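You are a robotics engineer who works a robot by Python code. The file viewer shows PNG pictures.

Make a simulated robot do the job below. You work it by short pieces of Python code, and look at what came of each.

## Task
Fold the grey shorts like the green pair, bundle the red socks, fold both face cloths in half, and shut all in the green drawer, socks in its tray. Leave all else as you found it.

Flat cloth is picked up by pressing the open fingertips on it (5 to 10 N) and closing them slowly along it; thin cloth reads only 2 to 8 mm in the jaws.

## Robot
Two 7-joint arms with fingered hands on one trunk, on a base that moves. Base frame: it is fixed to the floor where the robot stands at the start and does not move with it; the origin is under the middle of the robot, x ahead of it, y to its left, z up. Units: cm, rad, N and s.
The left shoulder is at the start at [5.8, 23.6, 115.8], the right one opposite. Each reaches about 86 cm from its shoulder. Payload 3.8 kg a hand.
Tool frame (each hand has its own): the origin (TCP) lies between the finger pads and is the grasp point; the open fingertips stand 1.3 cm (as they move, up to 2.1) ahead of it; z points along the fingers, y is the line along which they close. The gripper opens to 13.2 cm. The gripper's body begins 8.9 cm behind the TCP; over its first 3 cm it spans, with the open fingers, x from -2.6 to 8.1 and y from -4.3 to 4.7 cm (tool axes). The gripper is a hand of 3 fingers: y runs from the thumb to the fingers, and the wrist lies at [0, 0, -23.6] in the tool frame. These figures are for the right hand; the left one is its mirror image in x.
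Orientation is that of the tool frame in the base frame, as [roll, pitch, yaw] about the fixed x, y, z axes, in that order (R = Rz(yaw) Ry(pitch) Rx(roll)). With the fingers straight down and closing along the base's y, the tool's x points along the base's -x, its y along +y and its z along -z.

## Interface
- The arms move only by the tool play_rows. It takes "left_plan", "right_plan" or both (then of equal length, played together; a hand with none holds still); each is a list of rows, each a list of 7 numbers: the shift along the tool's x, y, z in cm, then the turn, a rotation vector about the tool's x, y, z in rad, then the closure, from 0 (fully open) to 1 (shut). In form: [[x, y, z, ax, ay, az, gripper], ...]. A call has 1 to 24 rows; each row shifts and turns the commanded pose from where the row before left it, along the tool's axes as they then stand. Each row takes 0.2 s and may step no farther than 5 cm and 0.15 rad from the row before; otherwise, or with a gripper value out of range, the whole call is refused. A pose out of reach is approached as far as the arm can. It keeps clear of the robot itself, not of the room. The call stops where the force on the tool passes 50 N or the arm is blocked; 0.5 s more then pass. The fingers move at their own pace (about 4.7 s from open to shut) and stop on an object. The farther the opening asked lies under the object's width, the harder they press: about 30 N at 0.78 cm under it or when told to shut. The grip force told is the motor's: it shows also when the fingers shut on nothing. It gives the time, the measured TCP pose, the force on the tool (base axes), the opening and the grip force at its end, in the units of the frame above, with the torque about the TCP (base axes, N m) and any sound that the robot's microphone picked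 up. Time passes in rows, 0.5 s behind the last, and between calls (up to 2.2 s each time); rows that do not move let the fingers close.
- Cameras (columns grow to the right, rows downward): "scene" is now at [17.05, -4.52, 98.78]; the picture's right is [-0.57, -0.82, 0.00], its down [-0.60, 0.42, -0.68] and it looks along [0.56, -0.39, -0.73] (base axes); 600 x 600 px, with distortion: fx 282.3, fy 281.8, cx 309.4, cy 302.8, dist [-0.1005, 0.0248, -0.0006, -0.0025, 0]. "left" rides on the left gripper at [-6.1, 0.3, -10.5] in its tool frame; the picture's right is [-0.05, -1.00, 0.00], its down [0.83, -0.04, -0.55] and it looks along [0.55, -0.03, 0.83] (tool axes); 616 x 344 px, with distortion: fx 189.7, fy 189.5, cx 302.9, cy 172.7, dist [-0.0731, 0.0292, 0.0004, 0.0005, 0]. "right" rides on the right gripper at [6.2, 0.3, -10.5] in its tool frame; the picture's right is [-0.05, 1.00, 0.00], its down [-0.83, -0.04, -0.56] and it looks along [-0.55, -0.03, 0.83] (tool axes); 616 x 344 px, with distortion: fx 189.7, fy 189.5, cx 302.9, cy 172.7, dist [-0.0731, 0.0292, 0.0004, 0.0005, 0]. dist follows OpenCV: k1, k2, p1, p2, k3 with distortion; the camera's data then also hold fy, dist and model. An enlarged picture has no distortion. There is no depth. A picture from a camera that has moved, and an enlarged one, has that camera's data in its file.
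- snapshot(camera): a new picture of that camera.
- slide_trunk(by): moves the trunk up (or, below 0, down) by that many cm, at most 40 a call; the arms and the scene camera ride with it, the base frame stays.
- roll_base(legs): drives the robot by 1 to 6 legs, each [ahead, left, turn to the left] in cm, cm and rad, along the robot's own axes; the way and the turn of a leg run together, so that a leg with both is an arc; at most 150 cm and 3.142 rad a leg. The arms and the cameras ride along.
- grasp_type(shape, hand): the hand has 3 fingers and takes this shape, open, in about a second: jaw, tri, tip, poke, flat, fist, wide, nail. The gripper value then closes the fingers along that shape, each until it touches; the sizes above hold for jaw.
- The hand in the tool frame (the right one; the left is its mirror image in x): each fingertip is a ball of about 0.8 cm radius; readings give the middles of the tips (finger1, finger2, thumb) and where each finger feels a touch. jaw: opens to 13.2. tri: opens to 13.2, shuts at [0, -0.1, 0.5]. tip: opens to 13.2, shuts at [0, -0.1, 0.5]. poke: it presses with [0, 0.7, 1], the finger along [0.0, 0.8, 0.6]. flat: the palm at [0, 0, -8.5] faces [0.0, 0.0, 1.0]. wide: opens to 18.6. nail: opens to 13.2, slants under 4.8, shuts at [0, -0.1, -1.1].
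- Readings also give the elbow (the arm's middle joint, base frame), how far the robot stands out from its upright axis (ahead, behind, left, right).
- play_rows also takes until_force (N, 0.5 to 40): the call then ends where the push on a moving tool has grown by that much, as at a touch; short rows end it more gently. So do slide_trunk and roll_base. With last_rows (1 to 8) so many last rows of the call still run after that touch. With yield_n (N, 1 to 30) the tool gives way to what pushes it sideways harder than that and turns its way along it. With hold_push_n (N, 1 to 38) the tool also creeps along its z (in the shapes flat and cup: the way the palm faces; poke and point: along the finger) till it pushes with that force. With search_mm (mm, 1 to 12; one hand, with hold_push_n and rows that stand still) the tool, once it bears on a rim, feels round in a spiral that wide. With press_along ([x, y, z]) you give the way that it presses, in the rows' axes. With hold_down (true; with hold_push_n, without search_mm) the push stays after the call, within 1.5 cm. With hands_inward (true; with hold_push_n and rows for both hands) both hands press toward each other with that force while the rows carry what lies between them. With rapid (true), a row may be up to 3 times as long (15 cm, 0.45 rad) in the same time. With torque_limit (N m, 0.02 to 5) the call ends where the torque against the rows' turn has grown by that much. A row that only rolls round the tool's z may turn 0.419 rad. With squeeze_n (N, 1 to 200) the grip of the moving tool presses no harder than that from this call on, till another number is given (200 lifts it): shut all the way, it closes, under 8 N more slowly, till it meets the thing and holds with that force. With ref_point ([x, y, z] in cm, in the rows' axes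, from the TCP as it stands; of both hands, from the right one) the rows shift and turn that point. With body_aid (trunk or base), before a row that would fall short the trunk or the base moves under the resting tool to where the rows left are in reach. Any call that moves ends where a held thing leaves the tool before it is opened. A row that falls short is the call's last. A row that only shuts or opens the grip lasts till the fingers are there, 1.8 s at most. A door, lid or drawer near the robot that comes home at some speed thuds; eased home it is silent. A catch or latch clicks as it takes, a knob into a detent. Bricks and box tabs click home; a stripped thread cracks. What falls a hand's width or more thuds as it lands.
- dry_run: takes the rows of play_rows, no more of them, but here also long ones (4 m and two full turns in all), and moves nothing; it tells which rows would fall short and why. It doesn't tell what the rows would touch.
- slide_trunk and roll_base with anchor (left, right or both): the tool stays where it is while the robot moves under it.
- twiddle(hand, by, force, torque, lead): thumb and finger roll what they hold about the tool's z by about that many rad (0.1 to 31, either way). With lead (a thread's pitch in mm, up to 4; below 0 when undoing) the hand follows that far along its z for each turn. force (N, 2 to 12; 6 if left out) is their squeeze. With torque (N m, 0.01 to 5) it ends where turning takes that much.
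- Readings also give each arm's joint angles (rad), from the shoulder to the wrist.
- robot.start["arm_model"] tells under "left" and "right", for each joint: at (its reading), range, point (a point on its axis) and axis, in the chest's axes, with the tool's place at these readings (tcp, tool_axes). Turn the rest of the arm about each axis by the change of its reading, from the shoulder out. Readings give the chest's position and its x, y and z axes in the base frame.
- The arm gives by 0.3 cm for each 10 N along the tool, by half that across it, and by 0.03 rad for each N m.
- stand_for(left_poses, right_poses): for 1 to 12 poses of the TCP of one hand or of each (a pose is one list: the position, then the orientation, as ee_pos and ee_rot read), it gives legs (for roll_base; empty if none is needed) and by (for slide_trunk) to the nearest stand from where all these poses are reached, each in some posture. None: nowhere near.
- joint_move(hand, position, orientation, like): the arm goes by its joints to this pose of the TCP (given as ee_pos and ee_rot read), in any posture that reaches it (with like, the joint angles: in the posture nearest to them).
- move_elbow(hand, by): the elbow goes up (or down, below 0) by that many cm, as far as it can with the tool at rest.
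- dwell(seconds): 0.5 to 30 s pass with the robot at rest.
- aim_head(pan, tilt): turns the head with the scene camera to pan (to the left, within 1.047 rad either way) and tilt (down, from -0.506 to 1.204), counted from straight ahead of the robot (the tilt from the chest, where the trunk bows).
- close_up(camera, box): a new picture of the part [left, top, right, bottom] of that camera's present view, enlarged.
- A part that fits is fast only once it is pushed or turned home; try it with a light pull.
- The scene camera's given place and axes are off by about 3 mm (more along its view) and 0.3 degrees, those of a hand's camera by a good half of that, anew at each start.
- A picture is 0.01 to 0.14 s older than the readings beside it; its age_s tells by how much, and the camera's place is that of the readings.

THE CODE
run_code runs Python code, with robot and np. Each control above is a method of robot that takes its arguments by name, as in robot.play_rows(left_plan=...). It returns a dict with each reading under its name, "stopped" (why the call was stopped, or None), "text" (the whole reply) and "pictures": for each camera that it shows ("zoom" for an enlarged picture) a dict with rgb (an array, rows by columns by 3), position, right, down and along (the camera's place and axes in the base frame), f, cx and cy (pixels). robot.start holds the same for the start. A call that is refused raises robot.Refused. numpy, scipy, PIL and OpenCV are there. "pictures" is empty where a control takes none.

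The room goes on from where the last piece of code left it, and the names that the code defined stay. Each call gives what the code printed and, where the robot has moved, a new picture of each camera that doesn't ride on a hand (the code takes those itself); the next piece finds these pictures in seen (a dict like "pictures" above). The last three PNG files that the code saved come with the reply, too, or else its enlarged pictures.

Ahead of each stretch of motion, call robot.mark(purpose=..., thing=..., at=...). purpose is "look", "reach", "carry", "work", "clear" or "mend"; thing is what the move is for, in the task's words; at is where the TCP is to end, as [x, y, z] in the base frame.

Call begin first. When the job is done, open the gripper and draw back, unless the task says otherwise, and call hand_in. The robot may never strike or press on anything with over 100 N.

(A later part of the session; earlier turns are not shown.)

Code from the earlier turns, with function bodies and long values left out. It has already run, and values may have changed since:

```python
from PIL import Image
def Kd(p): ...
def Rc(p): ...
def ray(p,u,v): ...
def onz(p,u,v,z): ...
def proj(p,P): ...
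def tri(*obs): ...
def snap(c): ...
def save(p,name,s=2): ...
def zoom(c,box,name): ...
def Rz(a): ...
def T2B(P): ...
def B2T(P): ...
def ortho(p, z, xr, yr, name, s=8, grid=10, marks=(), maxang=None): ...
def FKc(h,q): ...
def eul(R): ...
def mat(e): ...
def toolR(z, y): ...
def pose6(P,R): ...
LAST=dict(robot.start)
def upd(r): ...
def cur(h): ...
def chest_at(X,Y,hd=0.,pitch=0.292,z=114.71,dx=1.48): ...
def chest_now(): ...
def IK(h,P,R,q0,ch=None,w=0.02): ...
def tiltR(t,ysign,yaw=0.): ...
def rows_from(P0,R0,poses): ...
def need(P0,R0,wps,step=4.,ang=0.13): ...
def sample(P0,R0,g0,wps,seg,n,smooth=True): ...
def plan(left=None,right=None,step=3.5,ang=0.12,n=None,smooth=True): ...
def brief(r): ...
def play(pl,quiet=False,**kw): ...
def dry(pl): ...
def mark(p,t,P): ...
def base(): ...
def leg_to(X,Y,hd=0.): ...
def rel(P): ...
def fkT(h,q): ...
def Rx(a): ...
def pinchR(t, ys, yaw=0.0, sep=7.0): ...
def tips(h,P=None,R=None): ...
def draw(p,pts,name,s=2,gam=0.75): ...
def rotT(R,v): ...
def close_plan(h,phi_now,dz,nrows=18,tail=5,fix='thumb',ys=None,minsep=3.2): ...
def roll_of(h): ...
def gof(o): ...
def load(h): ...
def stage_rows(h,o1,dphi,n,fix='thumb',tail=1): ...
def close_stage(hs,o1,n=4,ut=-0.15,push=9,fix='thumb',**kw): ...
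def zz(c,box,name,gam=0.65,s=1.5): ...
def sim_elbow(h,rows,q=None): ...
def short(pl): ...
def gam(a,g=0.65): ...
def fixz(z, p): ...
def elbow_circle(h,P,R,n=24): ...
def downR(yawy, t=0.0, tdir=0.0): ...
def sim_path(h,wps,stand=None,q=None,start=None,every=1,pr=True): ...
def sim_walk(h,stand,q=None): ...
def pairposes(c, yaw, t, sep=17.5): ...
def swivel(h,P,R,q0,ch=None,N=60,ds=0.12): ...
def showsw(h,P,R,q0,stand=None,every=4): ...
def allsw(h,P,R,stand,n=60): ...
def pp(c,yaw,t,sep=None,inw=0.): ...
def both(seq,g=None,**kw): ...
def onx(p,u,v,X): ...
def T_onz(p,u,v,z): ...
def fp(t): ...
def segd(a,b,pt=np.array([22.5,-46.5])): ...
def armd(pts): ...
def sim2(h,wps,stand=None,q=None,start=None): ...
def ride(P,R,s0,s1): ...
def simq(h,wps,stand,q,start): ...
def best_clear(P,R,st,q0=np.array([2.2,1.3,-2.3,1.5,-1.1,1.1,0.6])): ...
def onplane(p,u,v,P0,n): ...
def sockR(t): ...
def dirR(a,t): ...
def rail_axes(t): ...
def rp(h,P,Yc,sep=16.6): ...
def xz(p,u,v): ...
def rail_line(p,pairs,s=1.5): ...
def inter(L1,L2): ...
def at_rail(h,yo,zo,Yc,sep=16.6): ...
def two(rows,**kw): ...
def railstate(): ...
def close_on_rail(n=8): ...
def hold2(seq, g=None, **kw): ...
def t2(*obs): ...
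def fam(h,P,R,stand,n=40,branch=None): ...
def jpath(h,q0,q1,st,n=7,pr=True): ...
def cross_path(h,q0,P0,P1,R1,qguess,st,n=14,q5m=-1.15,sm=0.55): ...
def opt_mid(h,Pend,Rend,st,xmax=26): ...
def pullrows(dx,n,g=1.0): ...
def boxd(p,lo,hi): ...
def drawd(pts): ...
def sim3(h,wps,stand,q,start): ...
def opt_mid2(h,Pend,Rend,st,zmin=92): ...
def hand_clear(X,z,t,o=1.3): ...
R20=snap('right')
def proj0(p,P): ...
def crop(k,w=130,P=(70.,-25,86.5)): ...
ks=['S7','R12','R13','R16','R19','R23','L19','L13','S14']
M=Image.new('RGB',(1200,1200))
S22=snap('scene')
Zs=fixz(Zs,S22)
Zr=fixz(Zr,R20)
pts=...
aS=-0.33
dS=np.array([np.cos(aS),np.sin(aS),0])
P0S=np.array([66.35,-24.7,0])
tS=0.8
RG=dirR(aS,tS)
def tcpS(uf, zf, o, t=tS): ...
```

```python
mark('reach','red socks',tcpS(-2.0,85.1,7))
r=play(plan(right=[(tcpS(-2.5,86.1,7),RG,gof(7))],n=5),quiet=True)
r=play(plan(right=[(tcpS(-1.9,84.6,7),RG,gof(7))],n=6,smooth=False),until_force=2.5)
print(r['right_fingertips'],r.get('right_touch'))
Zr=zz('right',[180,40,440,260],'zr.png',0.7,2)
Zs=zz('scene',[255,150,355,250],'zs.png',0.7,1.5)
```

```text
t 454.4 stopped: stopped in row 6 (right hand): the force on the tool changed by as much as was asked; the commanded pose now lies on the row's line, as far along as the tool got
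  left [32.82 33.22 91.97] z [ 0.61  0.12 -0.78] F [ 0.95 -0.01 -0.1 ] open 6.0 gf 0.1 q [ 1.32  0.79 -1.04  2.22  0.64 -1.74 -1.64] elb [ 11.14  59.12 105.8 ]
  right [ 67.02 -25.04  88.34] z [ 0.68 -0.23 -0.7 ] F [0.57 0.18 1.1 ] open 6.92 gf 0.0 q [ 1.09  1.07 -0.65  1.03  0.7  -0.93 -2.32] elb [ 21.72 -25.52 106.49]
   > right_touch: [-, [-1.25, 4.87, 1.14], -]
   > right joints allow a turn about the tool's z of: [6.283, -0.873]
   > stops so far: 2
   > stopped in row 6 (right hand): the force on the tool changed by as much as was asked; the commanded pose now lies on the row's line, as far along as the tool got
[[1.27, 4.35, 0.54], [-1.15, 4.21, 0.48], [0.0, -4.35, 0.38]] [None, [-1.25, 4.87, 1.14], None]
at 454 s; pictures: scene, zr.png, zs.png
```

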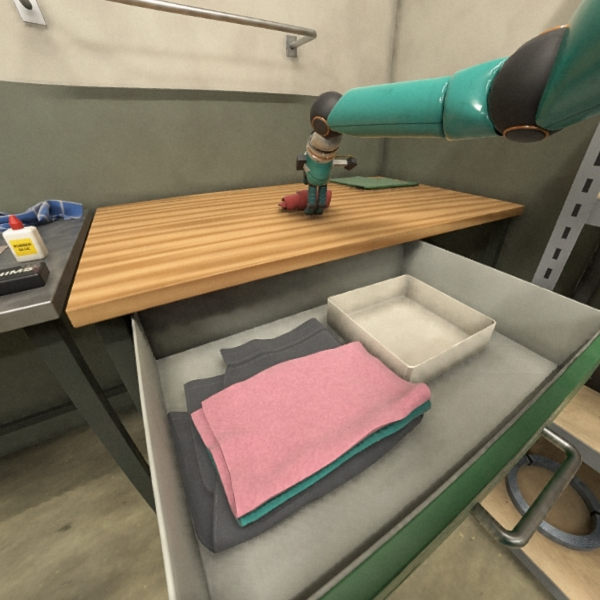

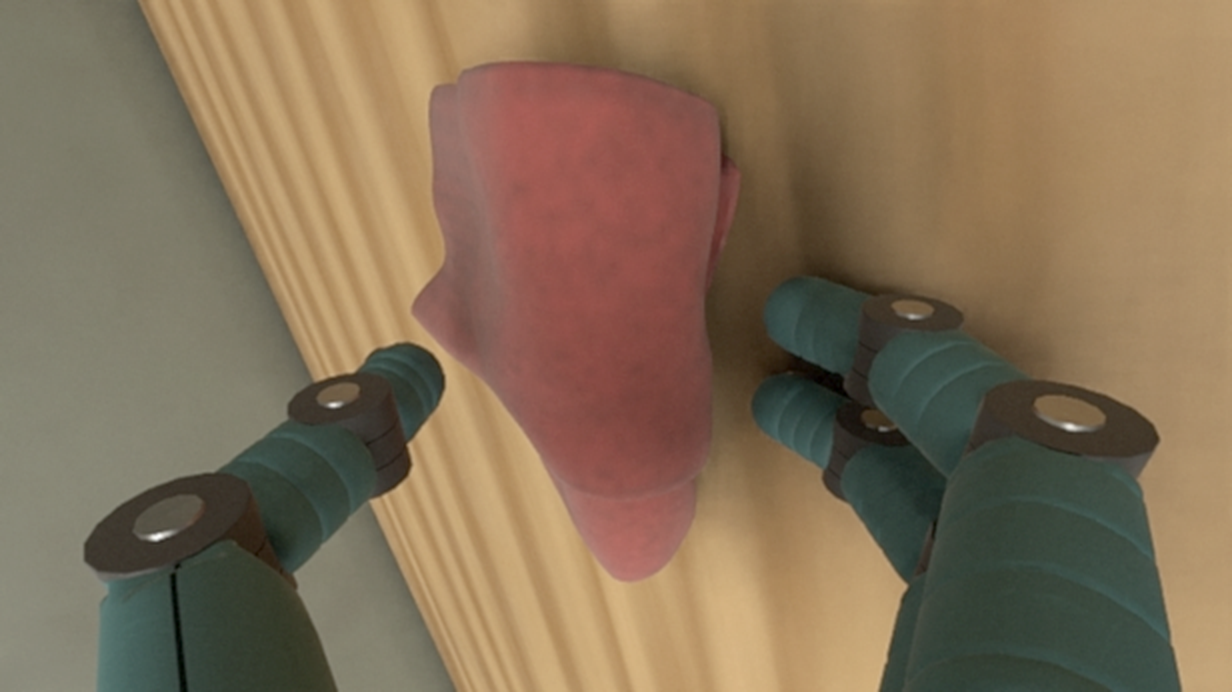

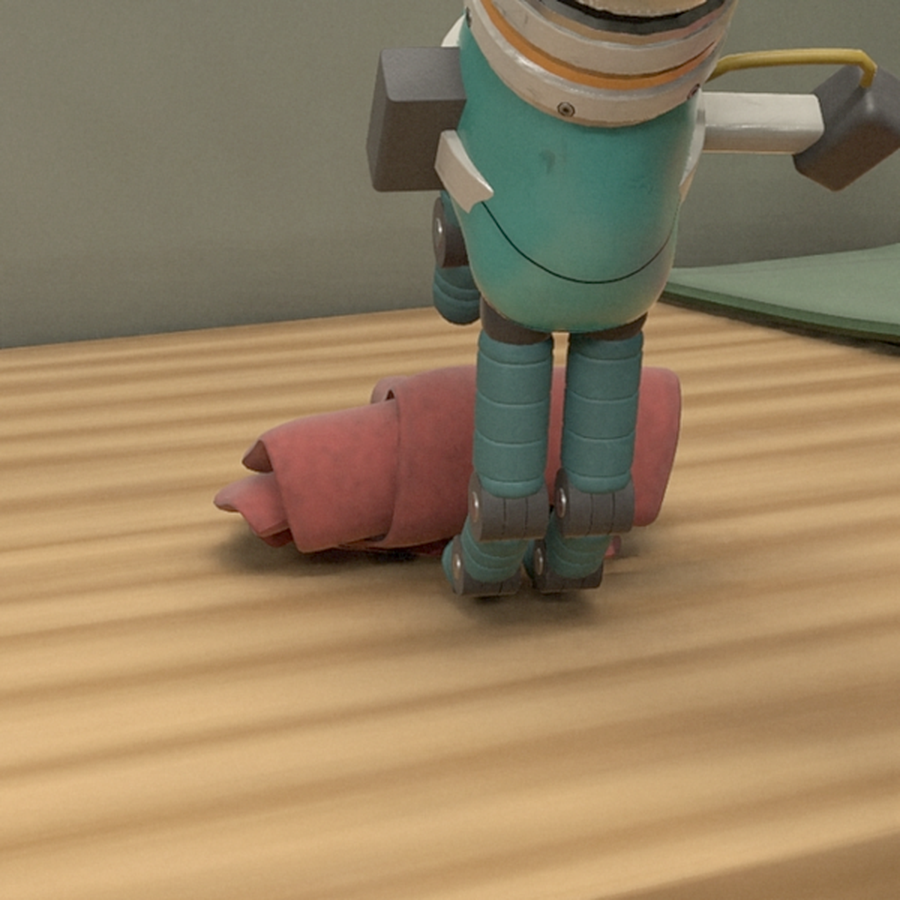

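```python
P0S=P0S+0.5*np.array([-dS[1],dS[0],0])
mark('reach','red socks',tcpS(2.6,85.0,5.2))
r=play(plan(right=[(tcpS(2.6,85.02,5.2),RG,gof(5.2))],n=8,smooth=False))
print(r['right_fingertips'],r.get('right_touch'))
Zr=zz('right',[180,40,440,260],'zr.png',0.7,2)
Zs=zz('scene',[255,150,355,250],'zs.png',0.7,1.5)
```

```text
t 456.4 stopped: None
  left [32.84 33.22 91.98] z [ 0.61  0.12 -0.78] F [ 0.91 -0.23  0.1 ] open 6.0 gf 0.0 q [ 1.32  0.79 -1.04  2.22  0.64 -1.74 -1.64] elb [ 11.14  59.12 105.8 ]
  right [ 70.78 -25.64  87.78] z [ 0.68 -0.23 -0.7 ] F [0.1  0.03 0.5 ] open 5.21 gf 0.1 q [ 1.25  0.93 -0.68  0.65  0.76 -0.81 -2.53] elb [ 25.  -20.3 107.2]
   > right joints allow a turn about the tool's z of: [6.283, -0.524]
   > stops so far: 2
[[1.17, 3.43, 0.43], [-1.22, 3.37, 0.45], [-0.07, -3.53, 0.31]] None
at 456 s; pictures: scene, zr.png, zs.png
```

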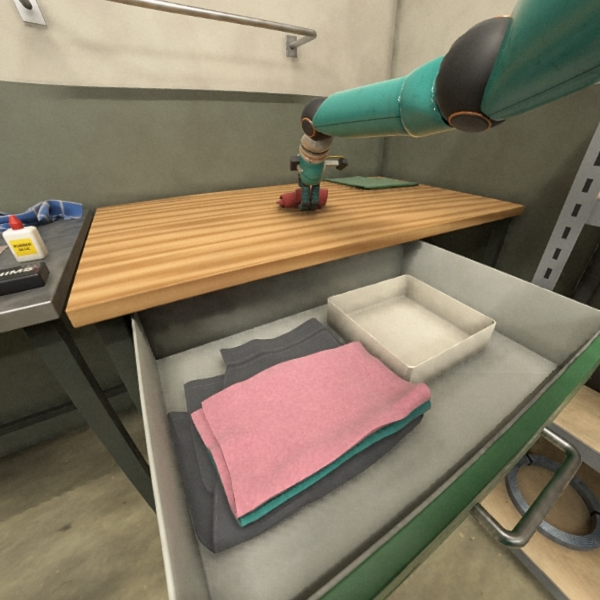

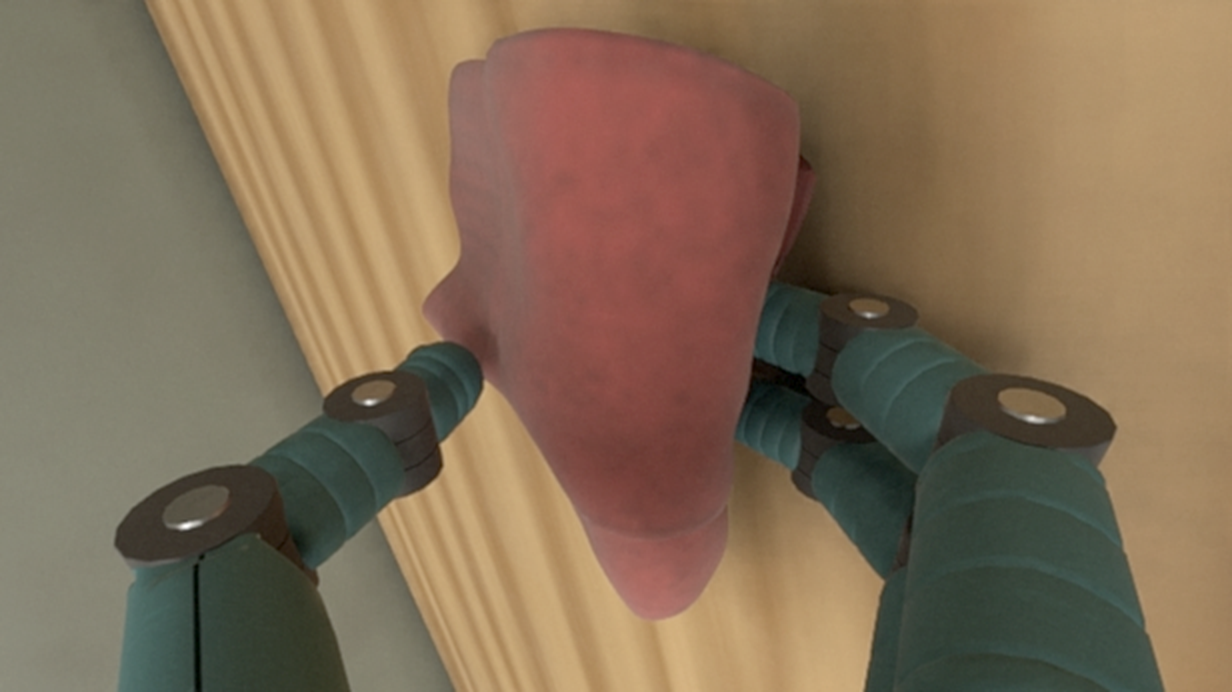

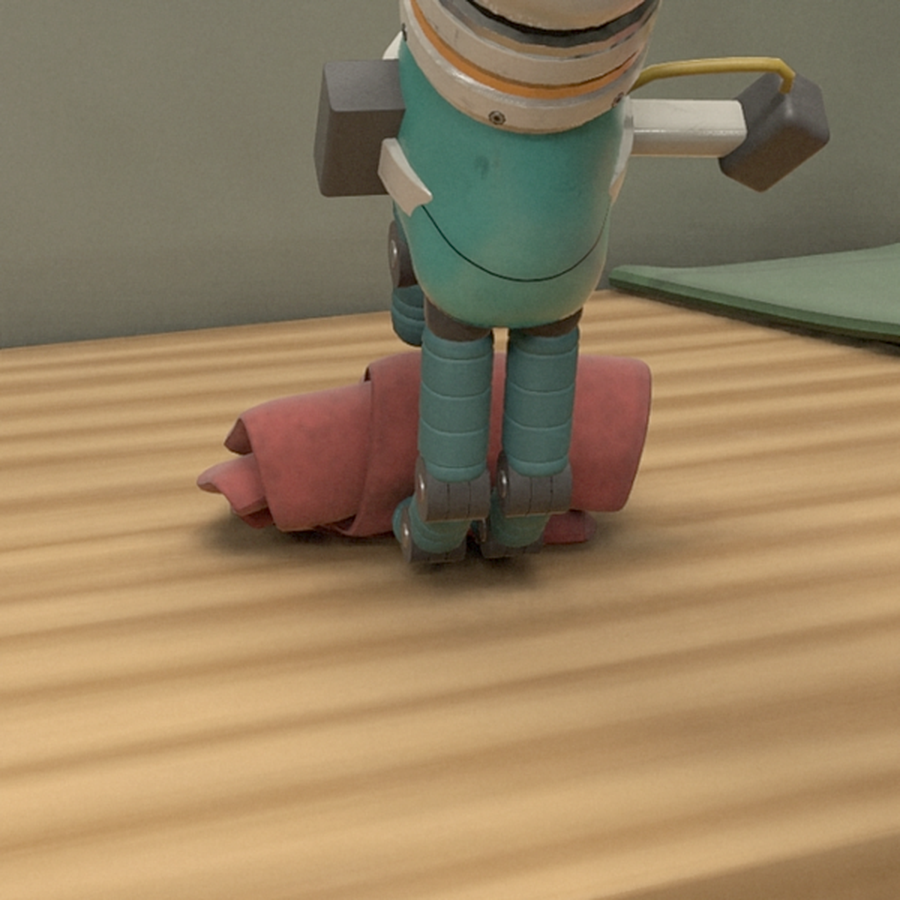

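```python
mark('reach','red socks',tcpS(4.6,85.05,1.3))
pl=plan(right=[(tcpS(4.6,85.1,1.4),RG,gof(1.4))],n=8,smooth=False)
pl['right_plan']+= [[0,0,0,0,0,0,1.0]]*2
r=play(pl,squeeze_n=14)
print(r['right_fingertips'],r.get('right_touch'))
Zr=zz('right',[180,40,440,260],'zr.png',0.7,2)
Zs=zz('scene',[255,150,355,250],'zs.png',0.7,1.5)
```

```text
t 459.2 stopped: None
  left [32.83 33.23 91.98] z [ 0.61  0.12 -0.78] F [ 1.07 -0.08 -0.1 ] open 6.0 gf 0.0 q [ 1.32  0.79 -1.04  2.22  0.64 -1.74 -1.64] elb [ 11.14  59.12 105.8 ]
  right [ 71.54 -25.95  86.57] z [ 0.67 -0.23 -0.7 ] F [0.29 0.09 1.3 ] open 1.82 gf 13.7 q [ 1.3   0.87 -0.68  0.48  0.79 -0.73 -2.63] elb [ 26.04 -17.98 107.41]
   > left_mean force: [0.89, -0.43, 0.1]
   > right_mean force: [0.19, 0.0, 1.23]
   > right joints allow a turn about the tool's z of: [5.934, -0.349]
   > stops so far: 2
[[1.22, 1.37, 0.39], [-1.19, 1.42, 0.36], [0.02, -1.39, 0.29]] None
at 459 s; pictures: scene, zr.png, zs.png
```

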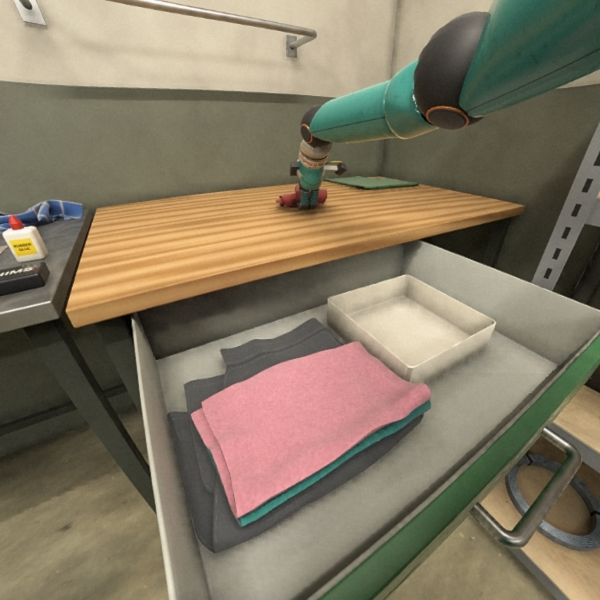

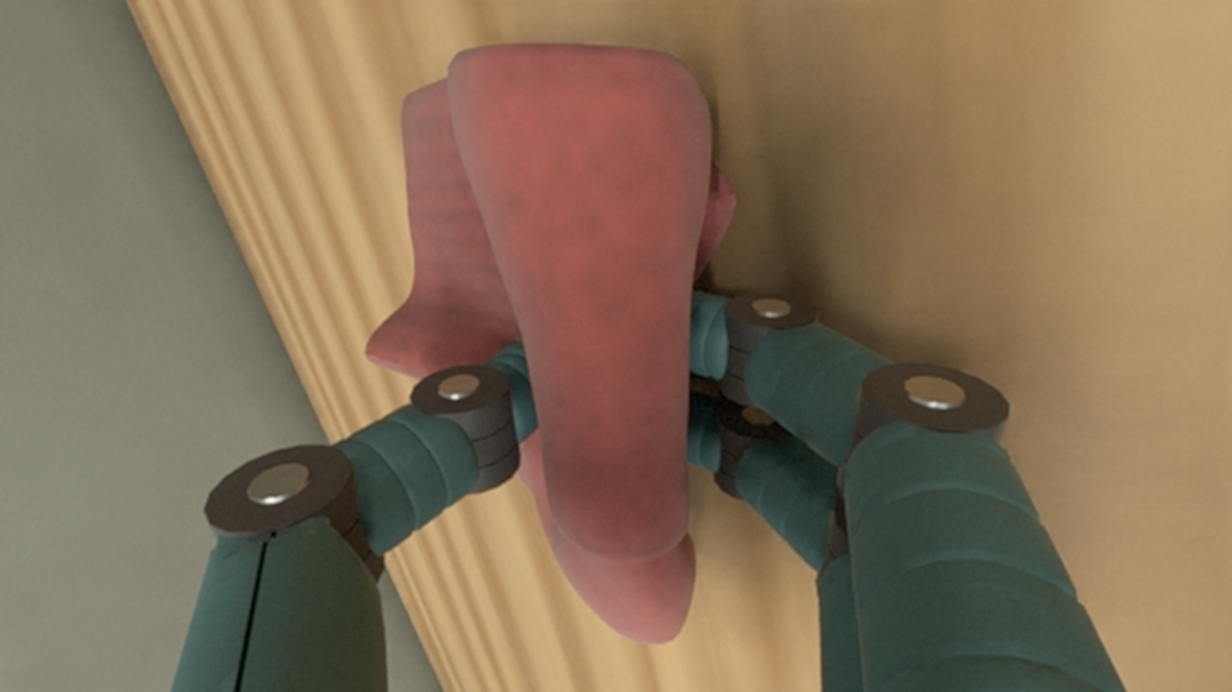

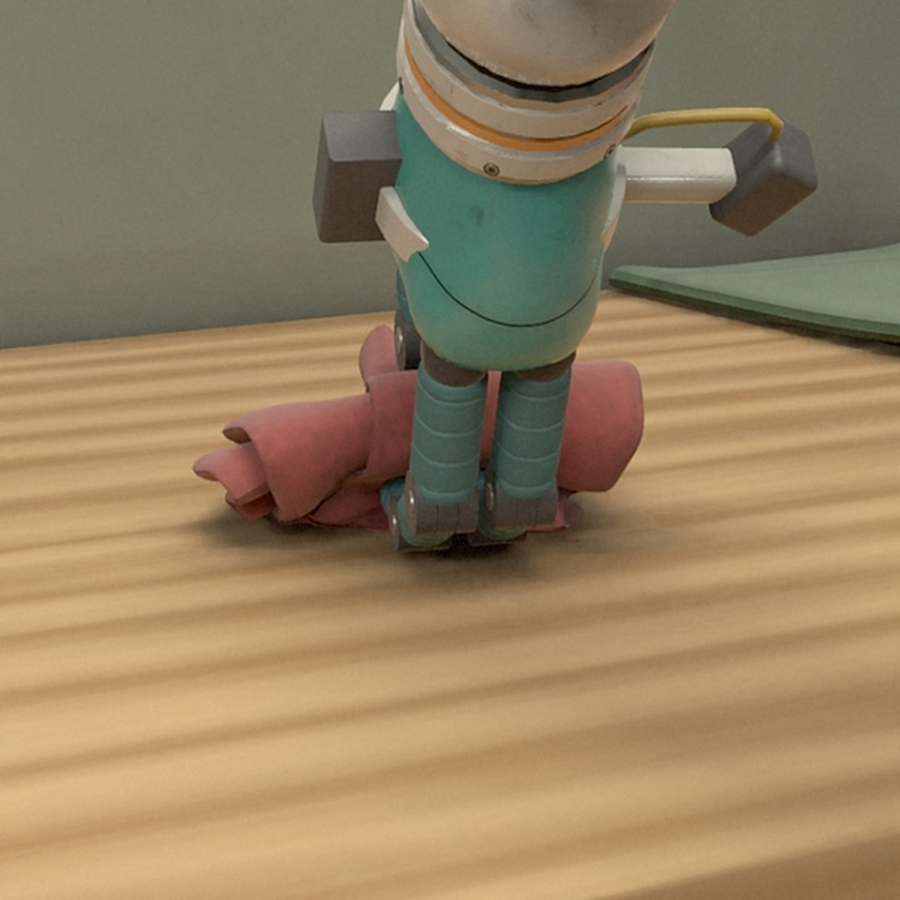

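```python
st=(*base()[0],base()[1]); q=np.array(LAST['right_joint angles'])
w=[((69,-25,93),dirR(-.33,.82)),((56,-23,97),dirR(-.4,.8))]
sim3('right',w+[((42,-25,95),dirR(-.45,.6)),((35.5,-26,88),dirR(-.45,.45)),((34.5,-26,77),dirR(-.45,.42)),((31,-24.3,72),dirR(-.45,.42))],st,q,cur('right'))
mark('carry','red socks',w[-1][0])
r=play(plan(right=w,step=2.8))
Zr=zz('right',[180,40,440,260],'zr.png',0.7,2)
Zs=zz('scene',[250,90,390,230],'zs.png',0.7,1.5)
```

```text
r [ 69. -25.  93.] elb [ 23. -24. 108.] rack 22 drawer 30 err 0.00 [ 1.2   1.09 -0.64  0.97  0.74 -0.97 -2.41]
r [ 56. -23.  97.] elb [ 15. -33. 112.] rack 14 drawer 30 err 0.00 [ 0.9   1.42 -0.52  1.72  0.77 -1.27 -1.97]
r [ 42. -25.  95.] elb [  7. -36. 124.] rack 10 drawer 33 err 0.00 [ 0.55  1.93 -0.48  2.09  1.13 -1.06 -1.69]
r [ 35.5 -26.   88. ] elb [  6. -35. 127.] rack 11 drawer 34 err 0.00 [ 0.44  2.03 -0.64  2.17  1.14 -0.83 -1.62]
r [ 34.5 -26.   77. ] elb [  7. -37. 116.] rack 9 drawer 25 err 0.00 [ 0.38  1.71 -0.72  2.06  0.84 -0.88 -1.55]
r [ 31.  -24.3  72. ] elb [  7. -37. 112.] rack 9 drawer 19 err 0.00 [ 0.31  1.59 -0.75  2.09  0.62 -0.92 -1.42]
t 461.4 stopped: None
  left [32.87 33.25 91.95] z [ 0.61  0.12 -0.78] F [ 0.88 -0.14 -0.4 ] open 6.0 gf 0.0 q [ 1.32  0.79 -1.04  2.22  0.64 -1.74 -1.64] elb [ 11.14  59.12 105.8 ]
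  right [ 55.96 -22.99  96.85] z [ 0.67 -0.28 -0.69] F [0.51 0.06 0.  ] open 1.75 gf 13.8 q [ 0.9   1.41 -0.54  1.72  0.75 -1.27 -1.95] elb [ 15.46 -33.18 111.79]
   > right joints allow a turn about the tool's z of: [6.283, -1.222]
   > stops so far: 2
at 462 s; pictures: scene, zr.png, zs.png
```

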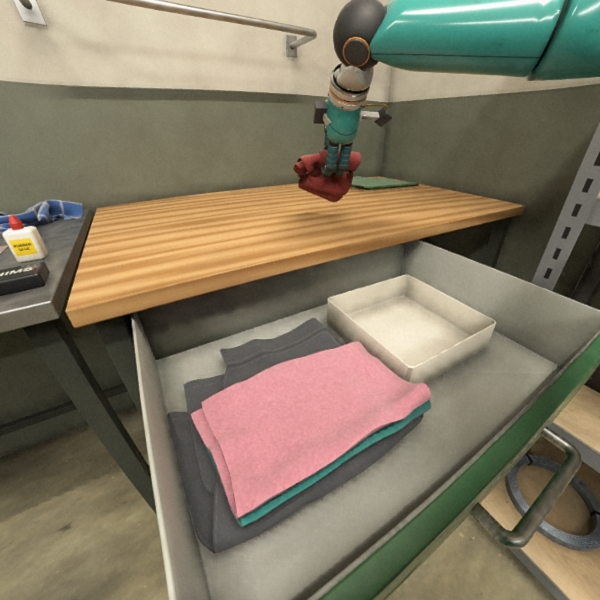

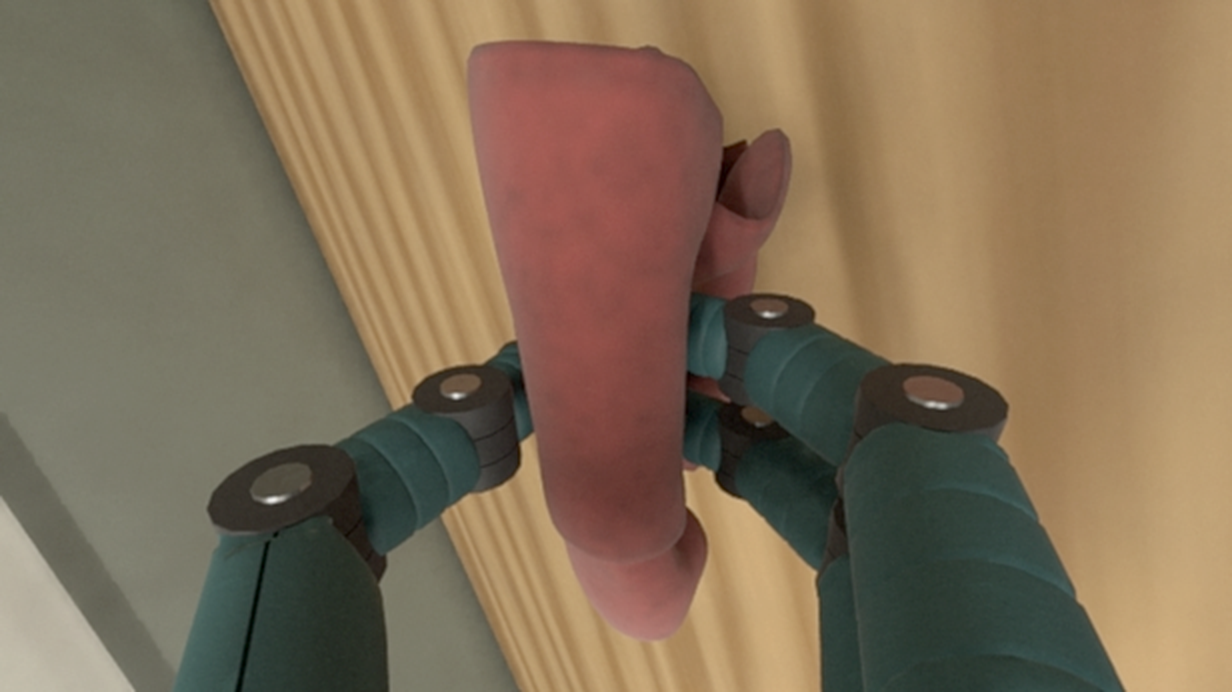

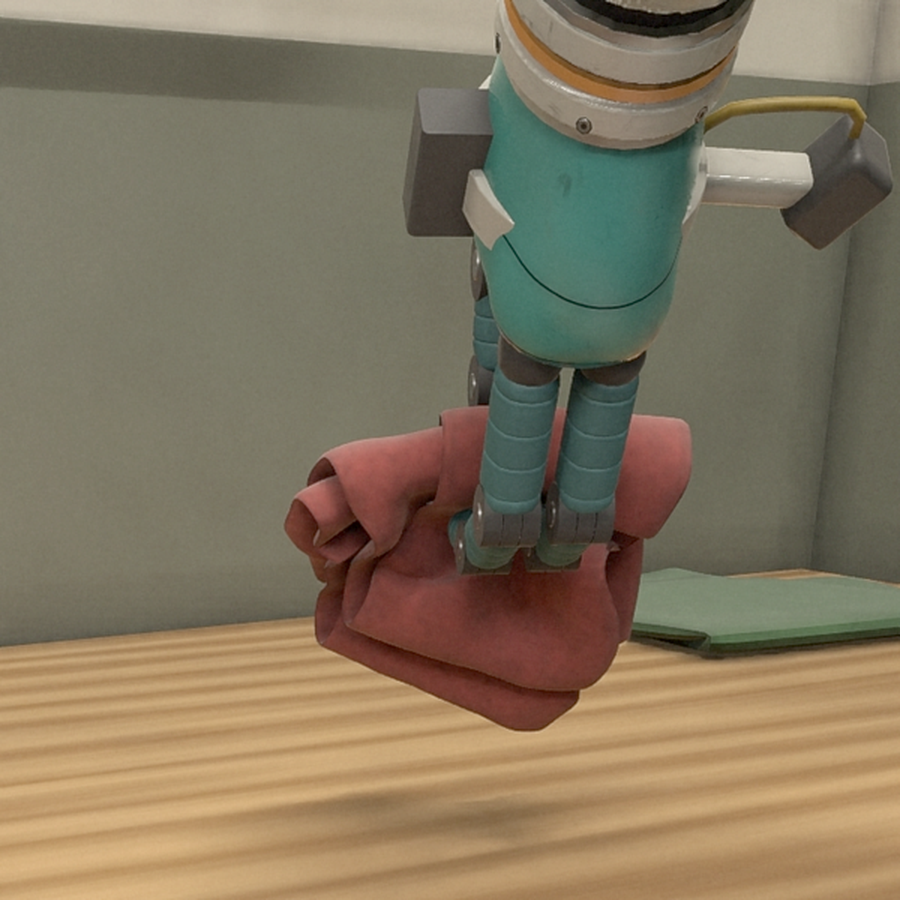

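```python
mark('carry','red socks',(35.8,-26.4,77.5))
r=upd(robot.move_elbow(hand='right',by=-12)); brief(r)
w=[((43,-25,95),dirR(-.35,.65)),((36.5,-26.2,89),dirR(-.3,.5)),((35.8,-26.4,77.5),dirR(-.3,.42))]
q=sim3('right',w+[((32,-25.4,71.4),dirR(-.3,.45)),((30.3,-25,72),dirR(-.3,.25)),((30.3,-25,79),dirR(-.3,.3)),((32,-21,90),dirR(-.3,.7))],st,np.array(LAST['right_joint angles']),cur('right'))
```

```text
t 463.4 stopped: None
  left [32.83 33.23 91.98] z [ 0.61  0.12 -0.78] F [ 0.76  0.24 -0.1 ] open 6.0 gf 0.0 q [ 1.32  0.79 -1.04  2.22  0.64 -1.74 -1.64] elb [ 11.14  59.12 105.8 ]
  right [ 55.88 -23.07  96.93] z [ 0.66 -0.28 -0.69] F [ 0.29  0.09 -0.1 ] open 1.75 gf 14.2 q [ 0.74  0.95  0.04  1.71  0.41 -1.55 -2.38] elb [ 16.15 -27.48  99.41]
   > stops so far: 2
r [ 43. -25.  95.] elb [  8. -32.  97.] rack 15 drawer 17 err 0.00 [ 0.38  0.99  0.37  2.08  0.66 -1.75 -2.41]
r [ 36.5 -26.2  89. ] elb [  1. -33.  95.] rack 14 drawer 15 err 0.00 [ 0.16  0.92  0.48  2.15  0.75 -1.75 -2.49]
r [ 35.8 -26.4  77.5] elb [ -2. -30.  92.] rack 14 drawer 13 err 0.00 [ 0.09  0.79  0.32  1.99  0.62 -1.53 -2.56]
r [ 32.  -25.4  71.4] elb [ -7. -29.  90.] rack 17 drawer 11 err 0.00 [-0.05  0.67  0.26  2.02  0.48 -1.36 -2.55]
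r [ 30.3 -25.   72. ] elb [ -4. -30.  91.] rack 17 drawer 11 err 0.00 [ 0.02  0.74  0.27  1.98  0.66 -1.56 -2.56]
r [ 30.3 -25.   79. ] elb [ -4. -31.  93.] rack 15 drawer 13 err 0.00 [ 0.01  0.8   0.38  2.13  0.73 -1.7  -2.51]
r [ 32. -21.  90.] elb [ -3. -39. 107.] rack 8 drawer 15 err 0.06 [-0.23  1.3   0.34  2.48  0.64 -1.4  -1.87]
at 464 s; pictures: scene
```

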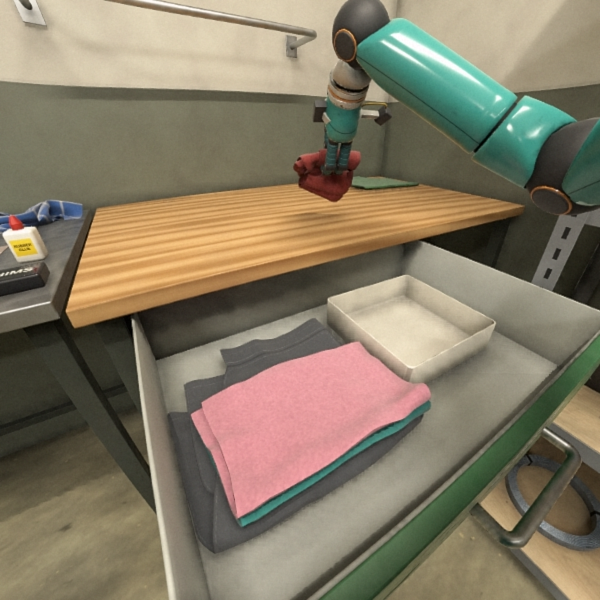

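```python
pl=plan(right=w,step=3.0); dry(pl)
r=play(pl)
Rr=snap('right'); save((255*(Rr['rgb']/255)**0.7).astype(np.uint8),'r.png',2)
Zs=zz('scene',[310,210,510,410],'zs.png',0.7,1.6)
```

```text
every row is in reach
right fingertips at the last pose, as now bent (base frame): [[24.7, -36.4, 76.5], [26.0, -34.4, 76.5], [27.4, -36.9, 77.8]]
t 467.5 stopped: None
  left [32.83 33.23 91.98] z [ 0.61  0.12 -0.78] F [ 1.1  -0.17  0.  ] open 6.0 gf 0.1 q [ 1.32  0.79 -1.04  2.22  0.64 -1.74 -1.64] elb [ 11.14  59.12 105.8 ]
  right [ 35.92 -26.42  77.39] z [ 0.39 -0.12 -0.91] F [0.48 0.15 0.  ] open 1.56 gf 14.5 q [ 0.07  0.86  0.24  1.98  0.65 -1.48 -2.48] elb [ -1.36 -32.45  93.91]
   > right joints allow a turn about the tool's z of: [6.283, -1.222]
   > stops so far: 2
at 468 s; pictures: scene, r.png, zs.png
```

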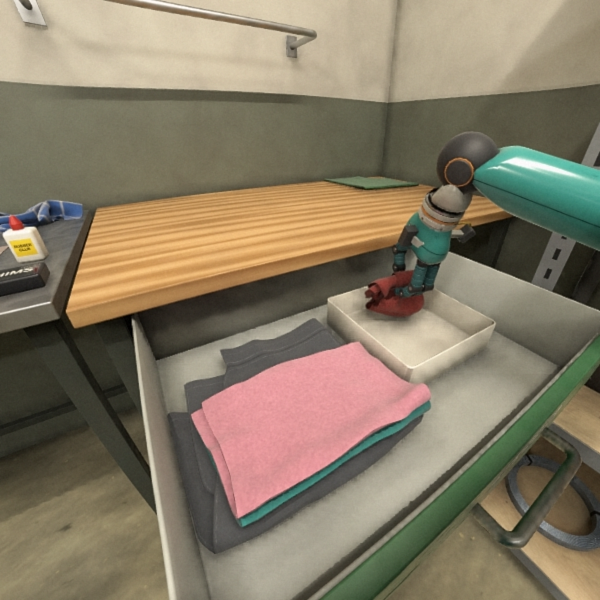

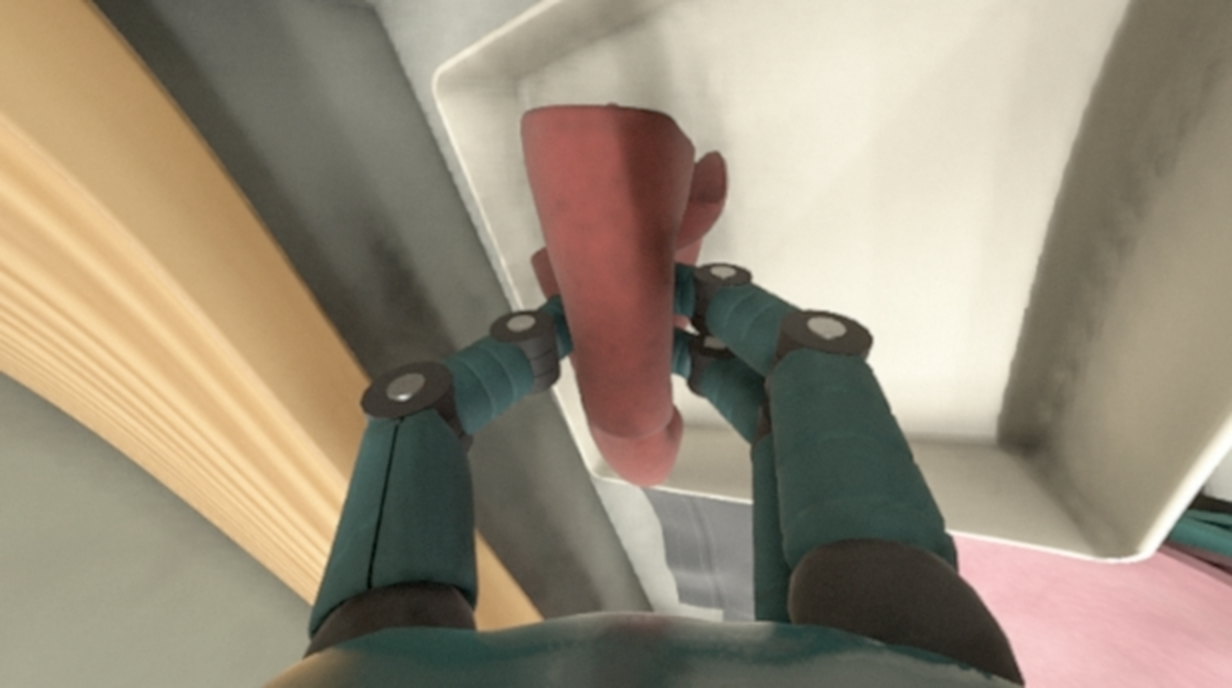

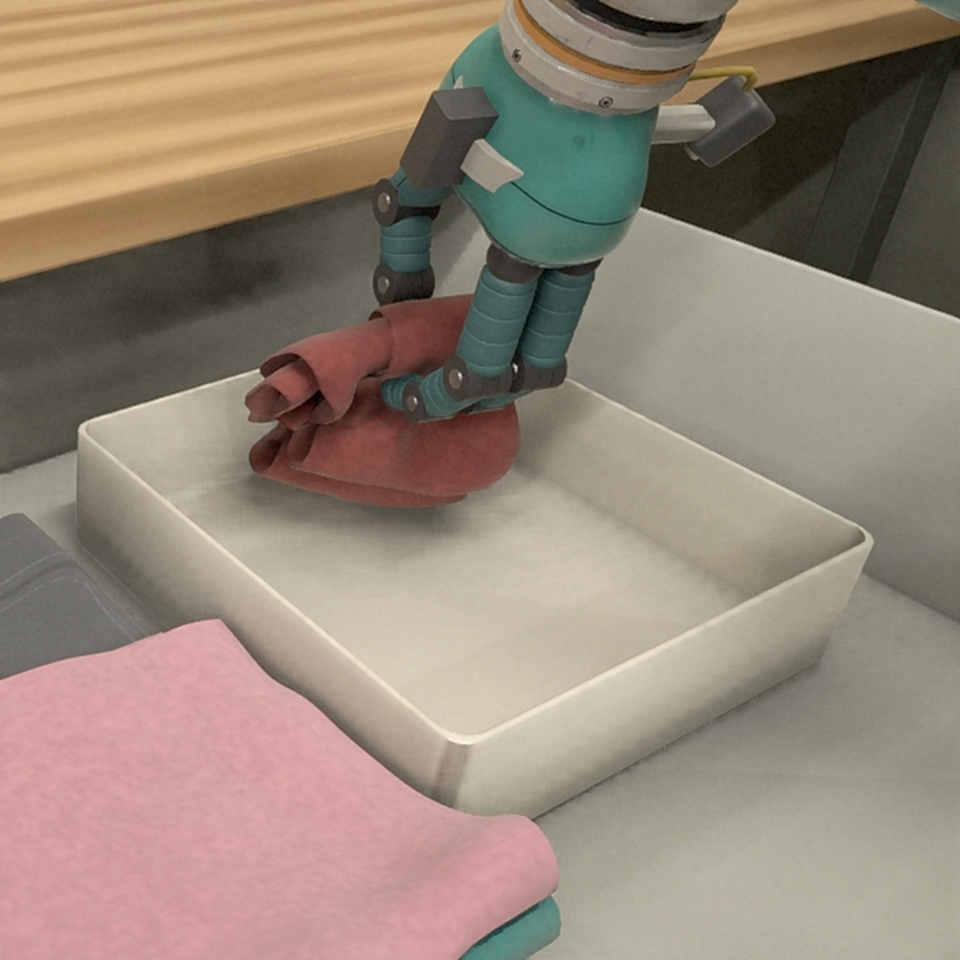

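```python
w=[((35.5,-26.3,74.8),dirR(-.28,.42)),((34.3,-26.0,72.7),dirR(-.25,.45)),((32.4,-25.6,71.7),dirR(-.22,.5))]
mark('carry','red socks',w[-1][0])
r=play(plan(right=w,n=8))
Rr=snap('right'); save((255*(Rr['rgb']/255)**0.7).astype(np.uint8),'r.png',2)
Zs=zz('scene',[310,210,510,410],'zs.png',0.7,1.6)
```

```text
t 470.3 stopped: None
  left [32.84 33.24 91.95] z [ 0.61  0.12 -0.78] F [ 0.82 -0.27 -0.1 ] open 6.0 gf 0.0 q [ 1.32  0.79 -1.04  2.22  0.64 -1.74 -1.64] elb [ 11.04  59.1  105.8 ]
  right [ 32.36 -25.61  71.77] z [ 0.47 -0.1  -0.88] F [ 0.66 -0.1   0.9 ] open 1.56 gf 14.1 q [-0.1   0.75  0.2   2.02  0.5  -1.23 -2.55] elb [ -7.54 -31.15  92.21]
   > right joints allow a turn about the tool's z of: [6.283, -1.571]
   > stops so far: 2
at 471 s; pictures: scene, r.png, zs.png
```

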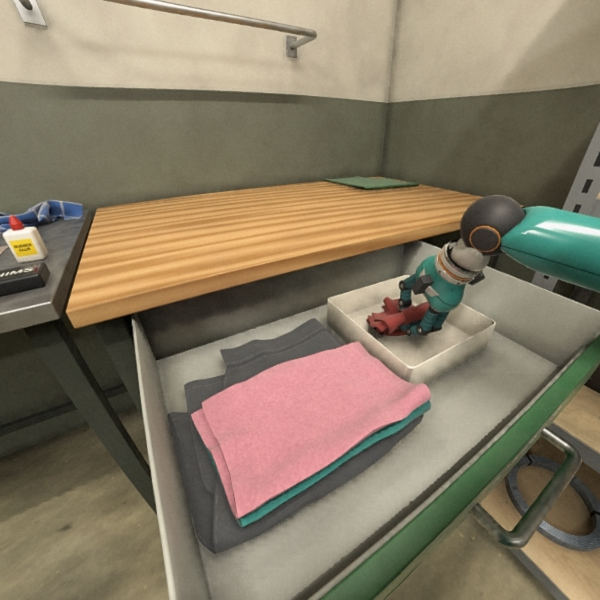

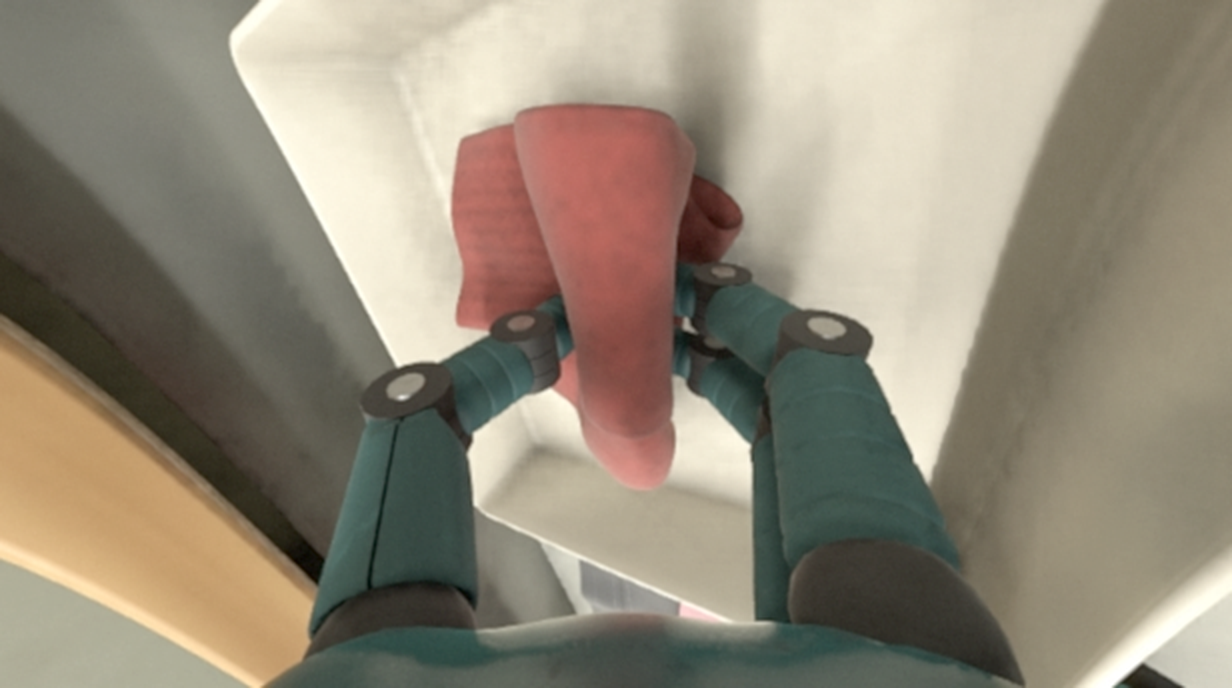

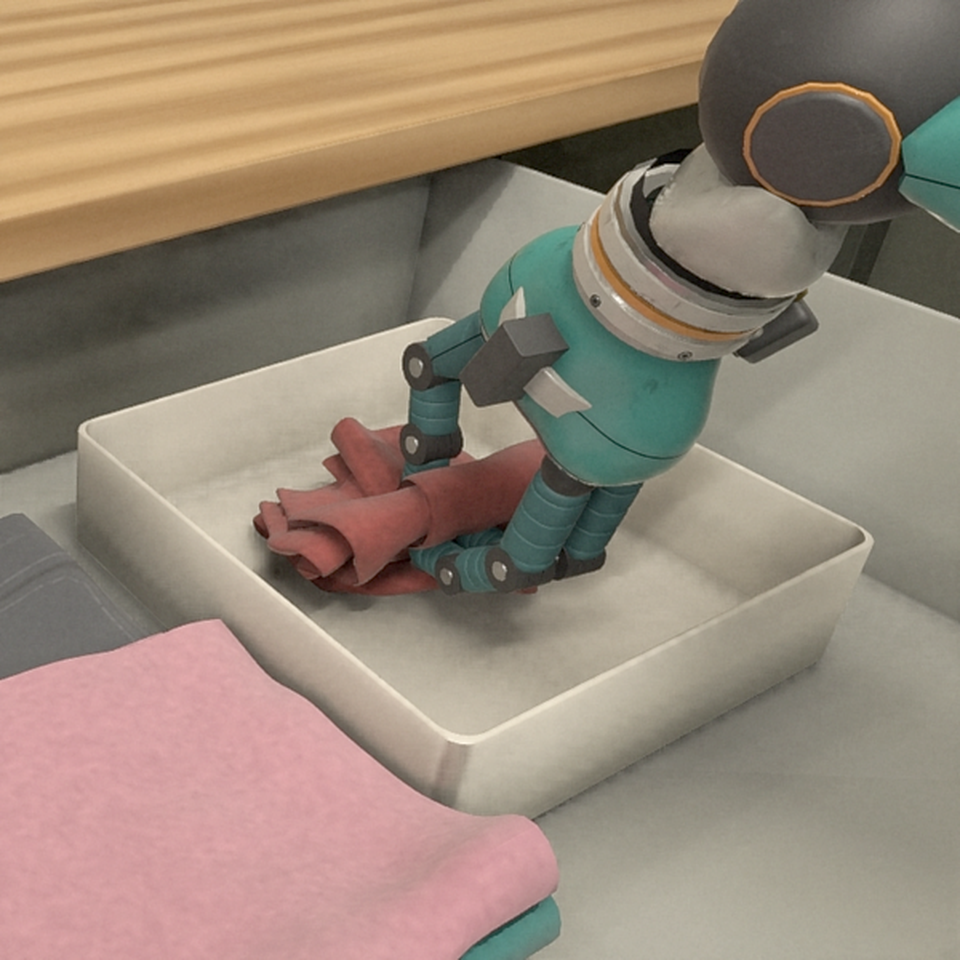

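```python
w=[((31.7,-25.45,71.9),dirR(-.22,.4),gof(4.2)),((31.0,-25.3,72.8),dirR(-.22,.25),gof(7.2))]
mark('clear','red socks',w[-1][0])
r=play(plan(right=w,n=11,smooth=False))
Rr=snap('right'); save((255*(Rr['rgb']/255)**0.7).astype(np.uint8),'r.png',2)
Zs=zz('scene',[310,210,510,410],'zs.png',0.7,1.6)
```

```text
t 473.7 stopped: None
  left [32.83 33.23 91.98] z [ 0.61  0.12 -0.78] F [ 0.76 -0.07 -0.1 ] open 6.0 gf 0.0 q [ 1.32  0.79 -1.04  2.22  0.64 -1.74 -1.64] elb [ 11.04  59.1  105.8 ]
  right [ 30.96 -25.33  72.74] z [ 0.24 -0.05 -0.97] F [0.29 0.09 0.1 ] open 7.07 gf 0.0 q [-0.    0.86  0.19  1.96  0.74 -1.48 -2.55] elb [ -3.37 -32.76  94.01]
   > right joints allow a turn about the tool's z of: [6.283, -0.873]
   > stops so far: 2
at 474 s; pictures: scene, r.png, zs.png
```

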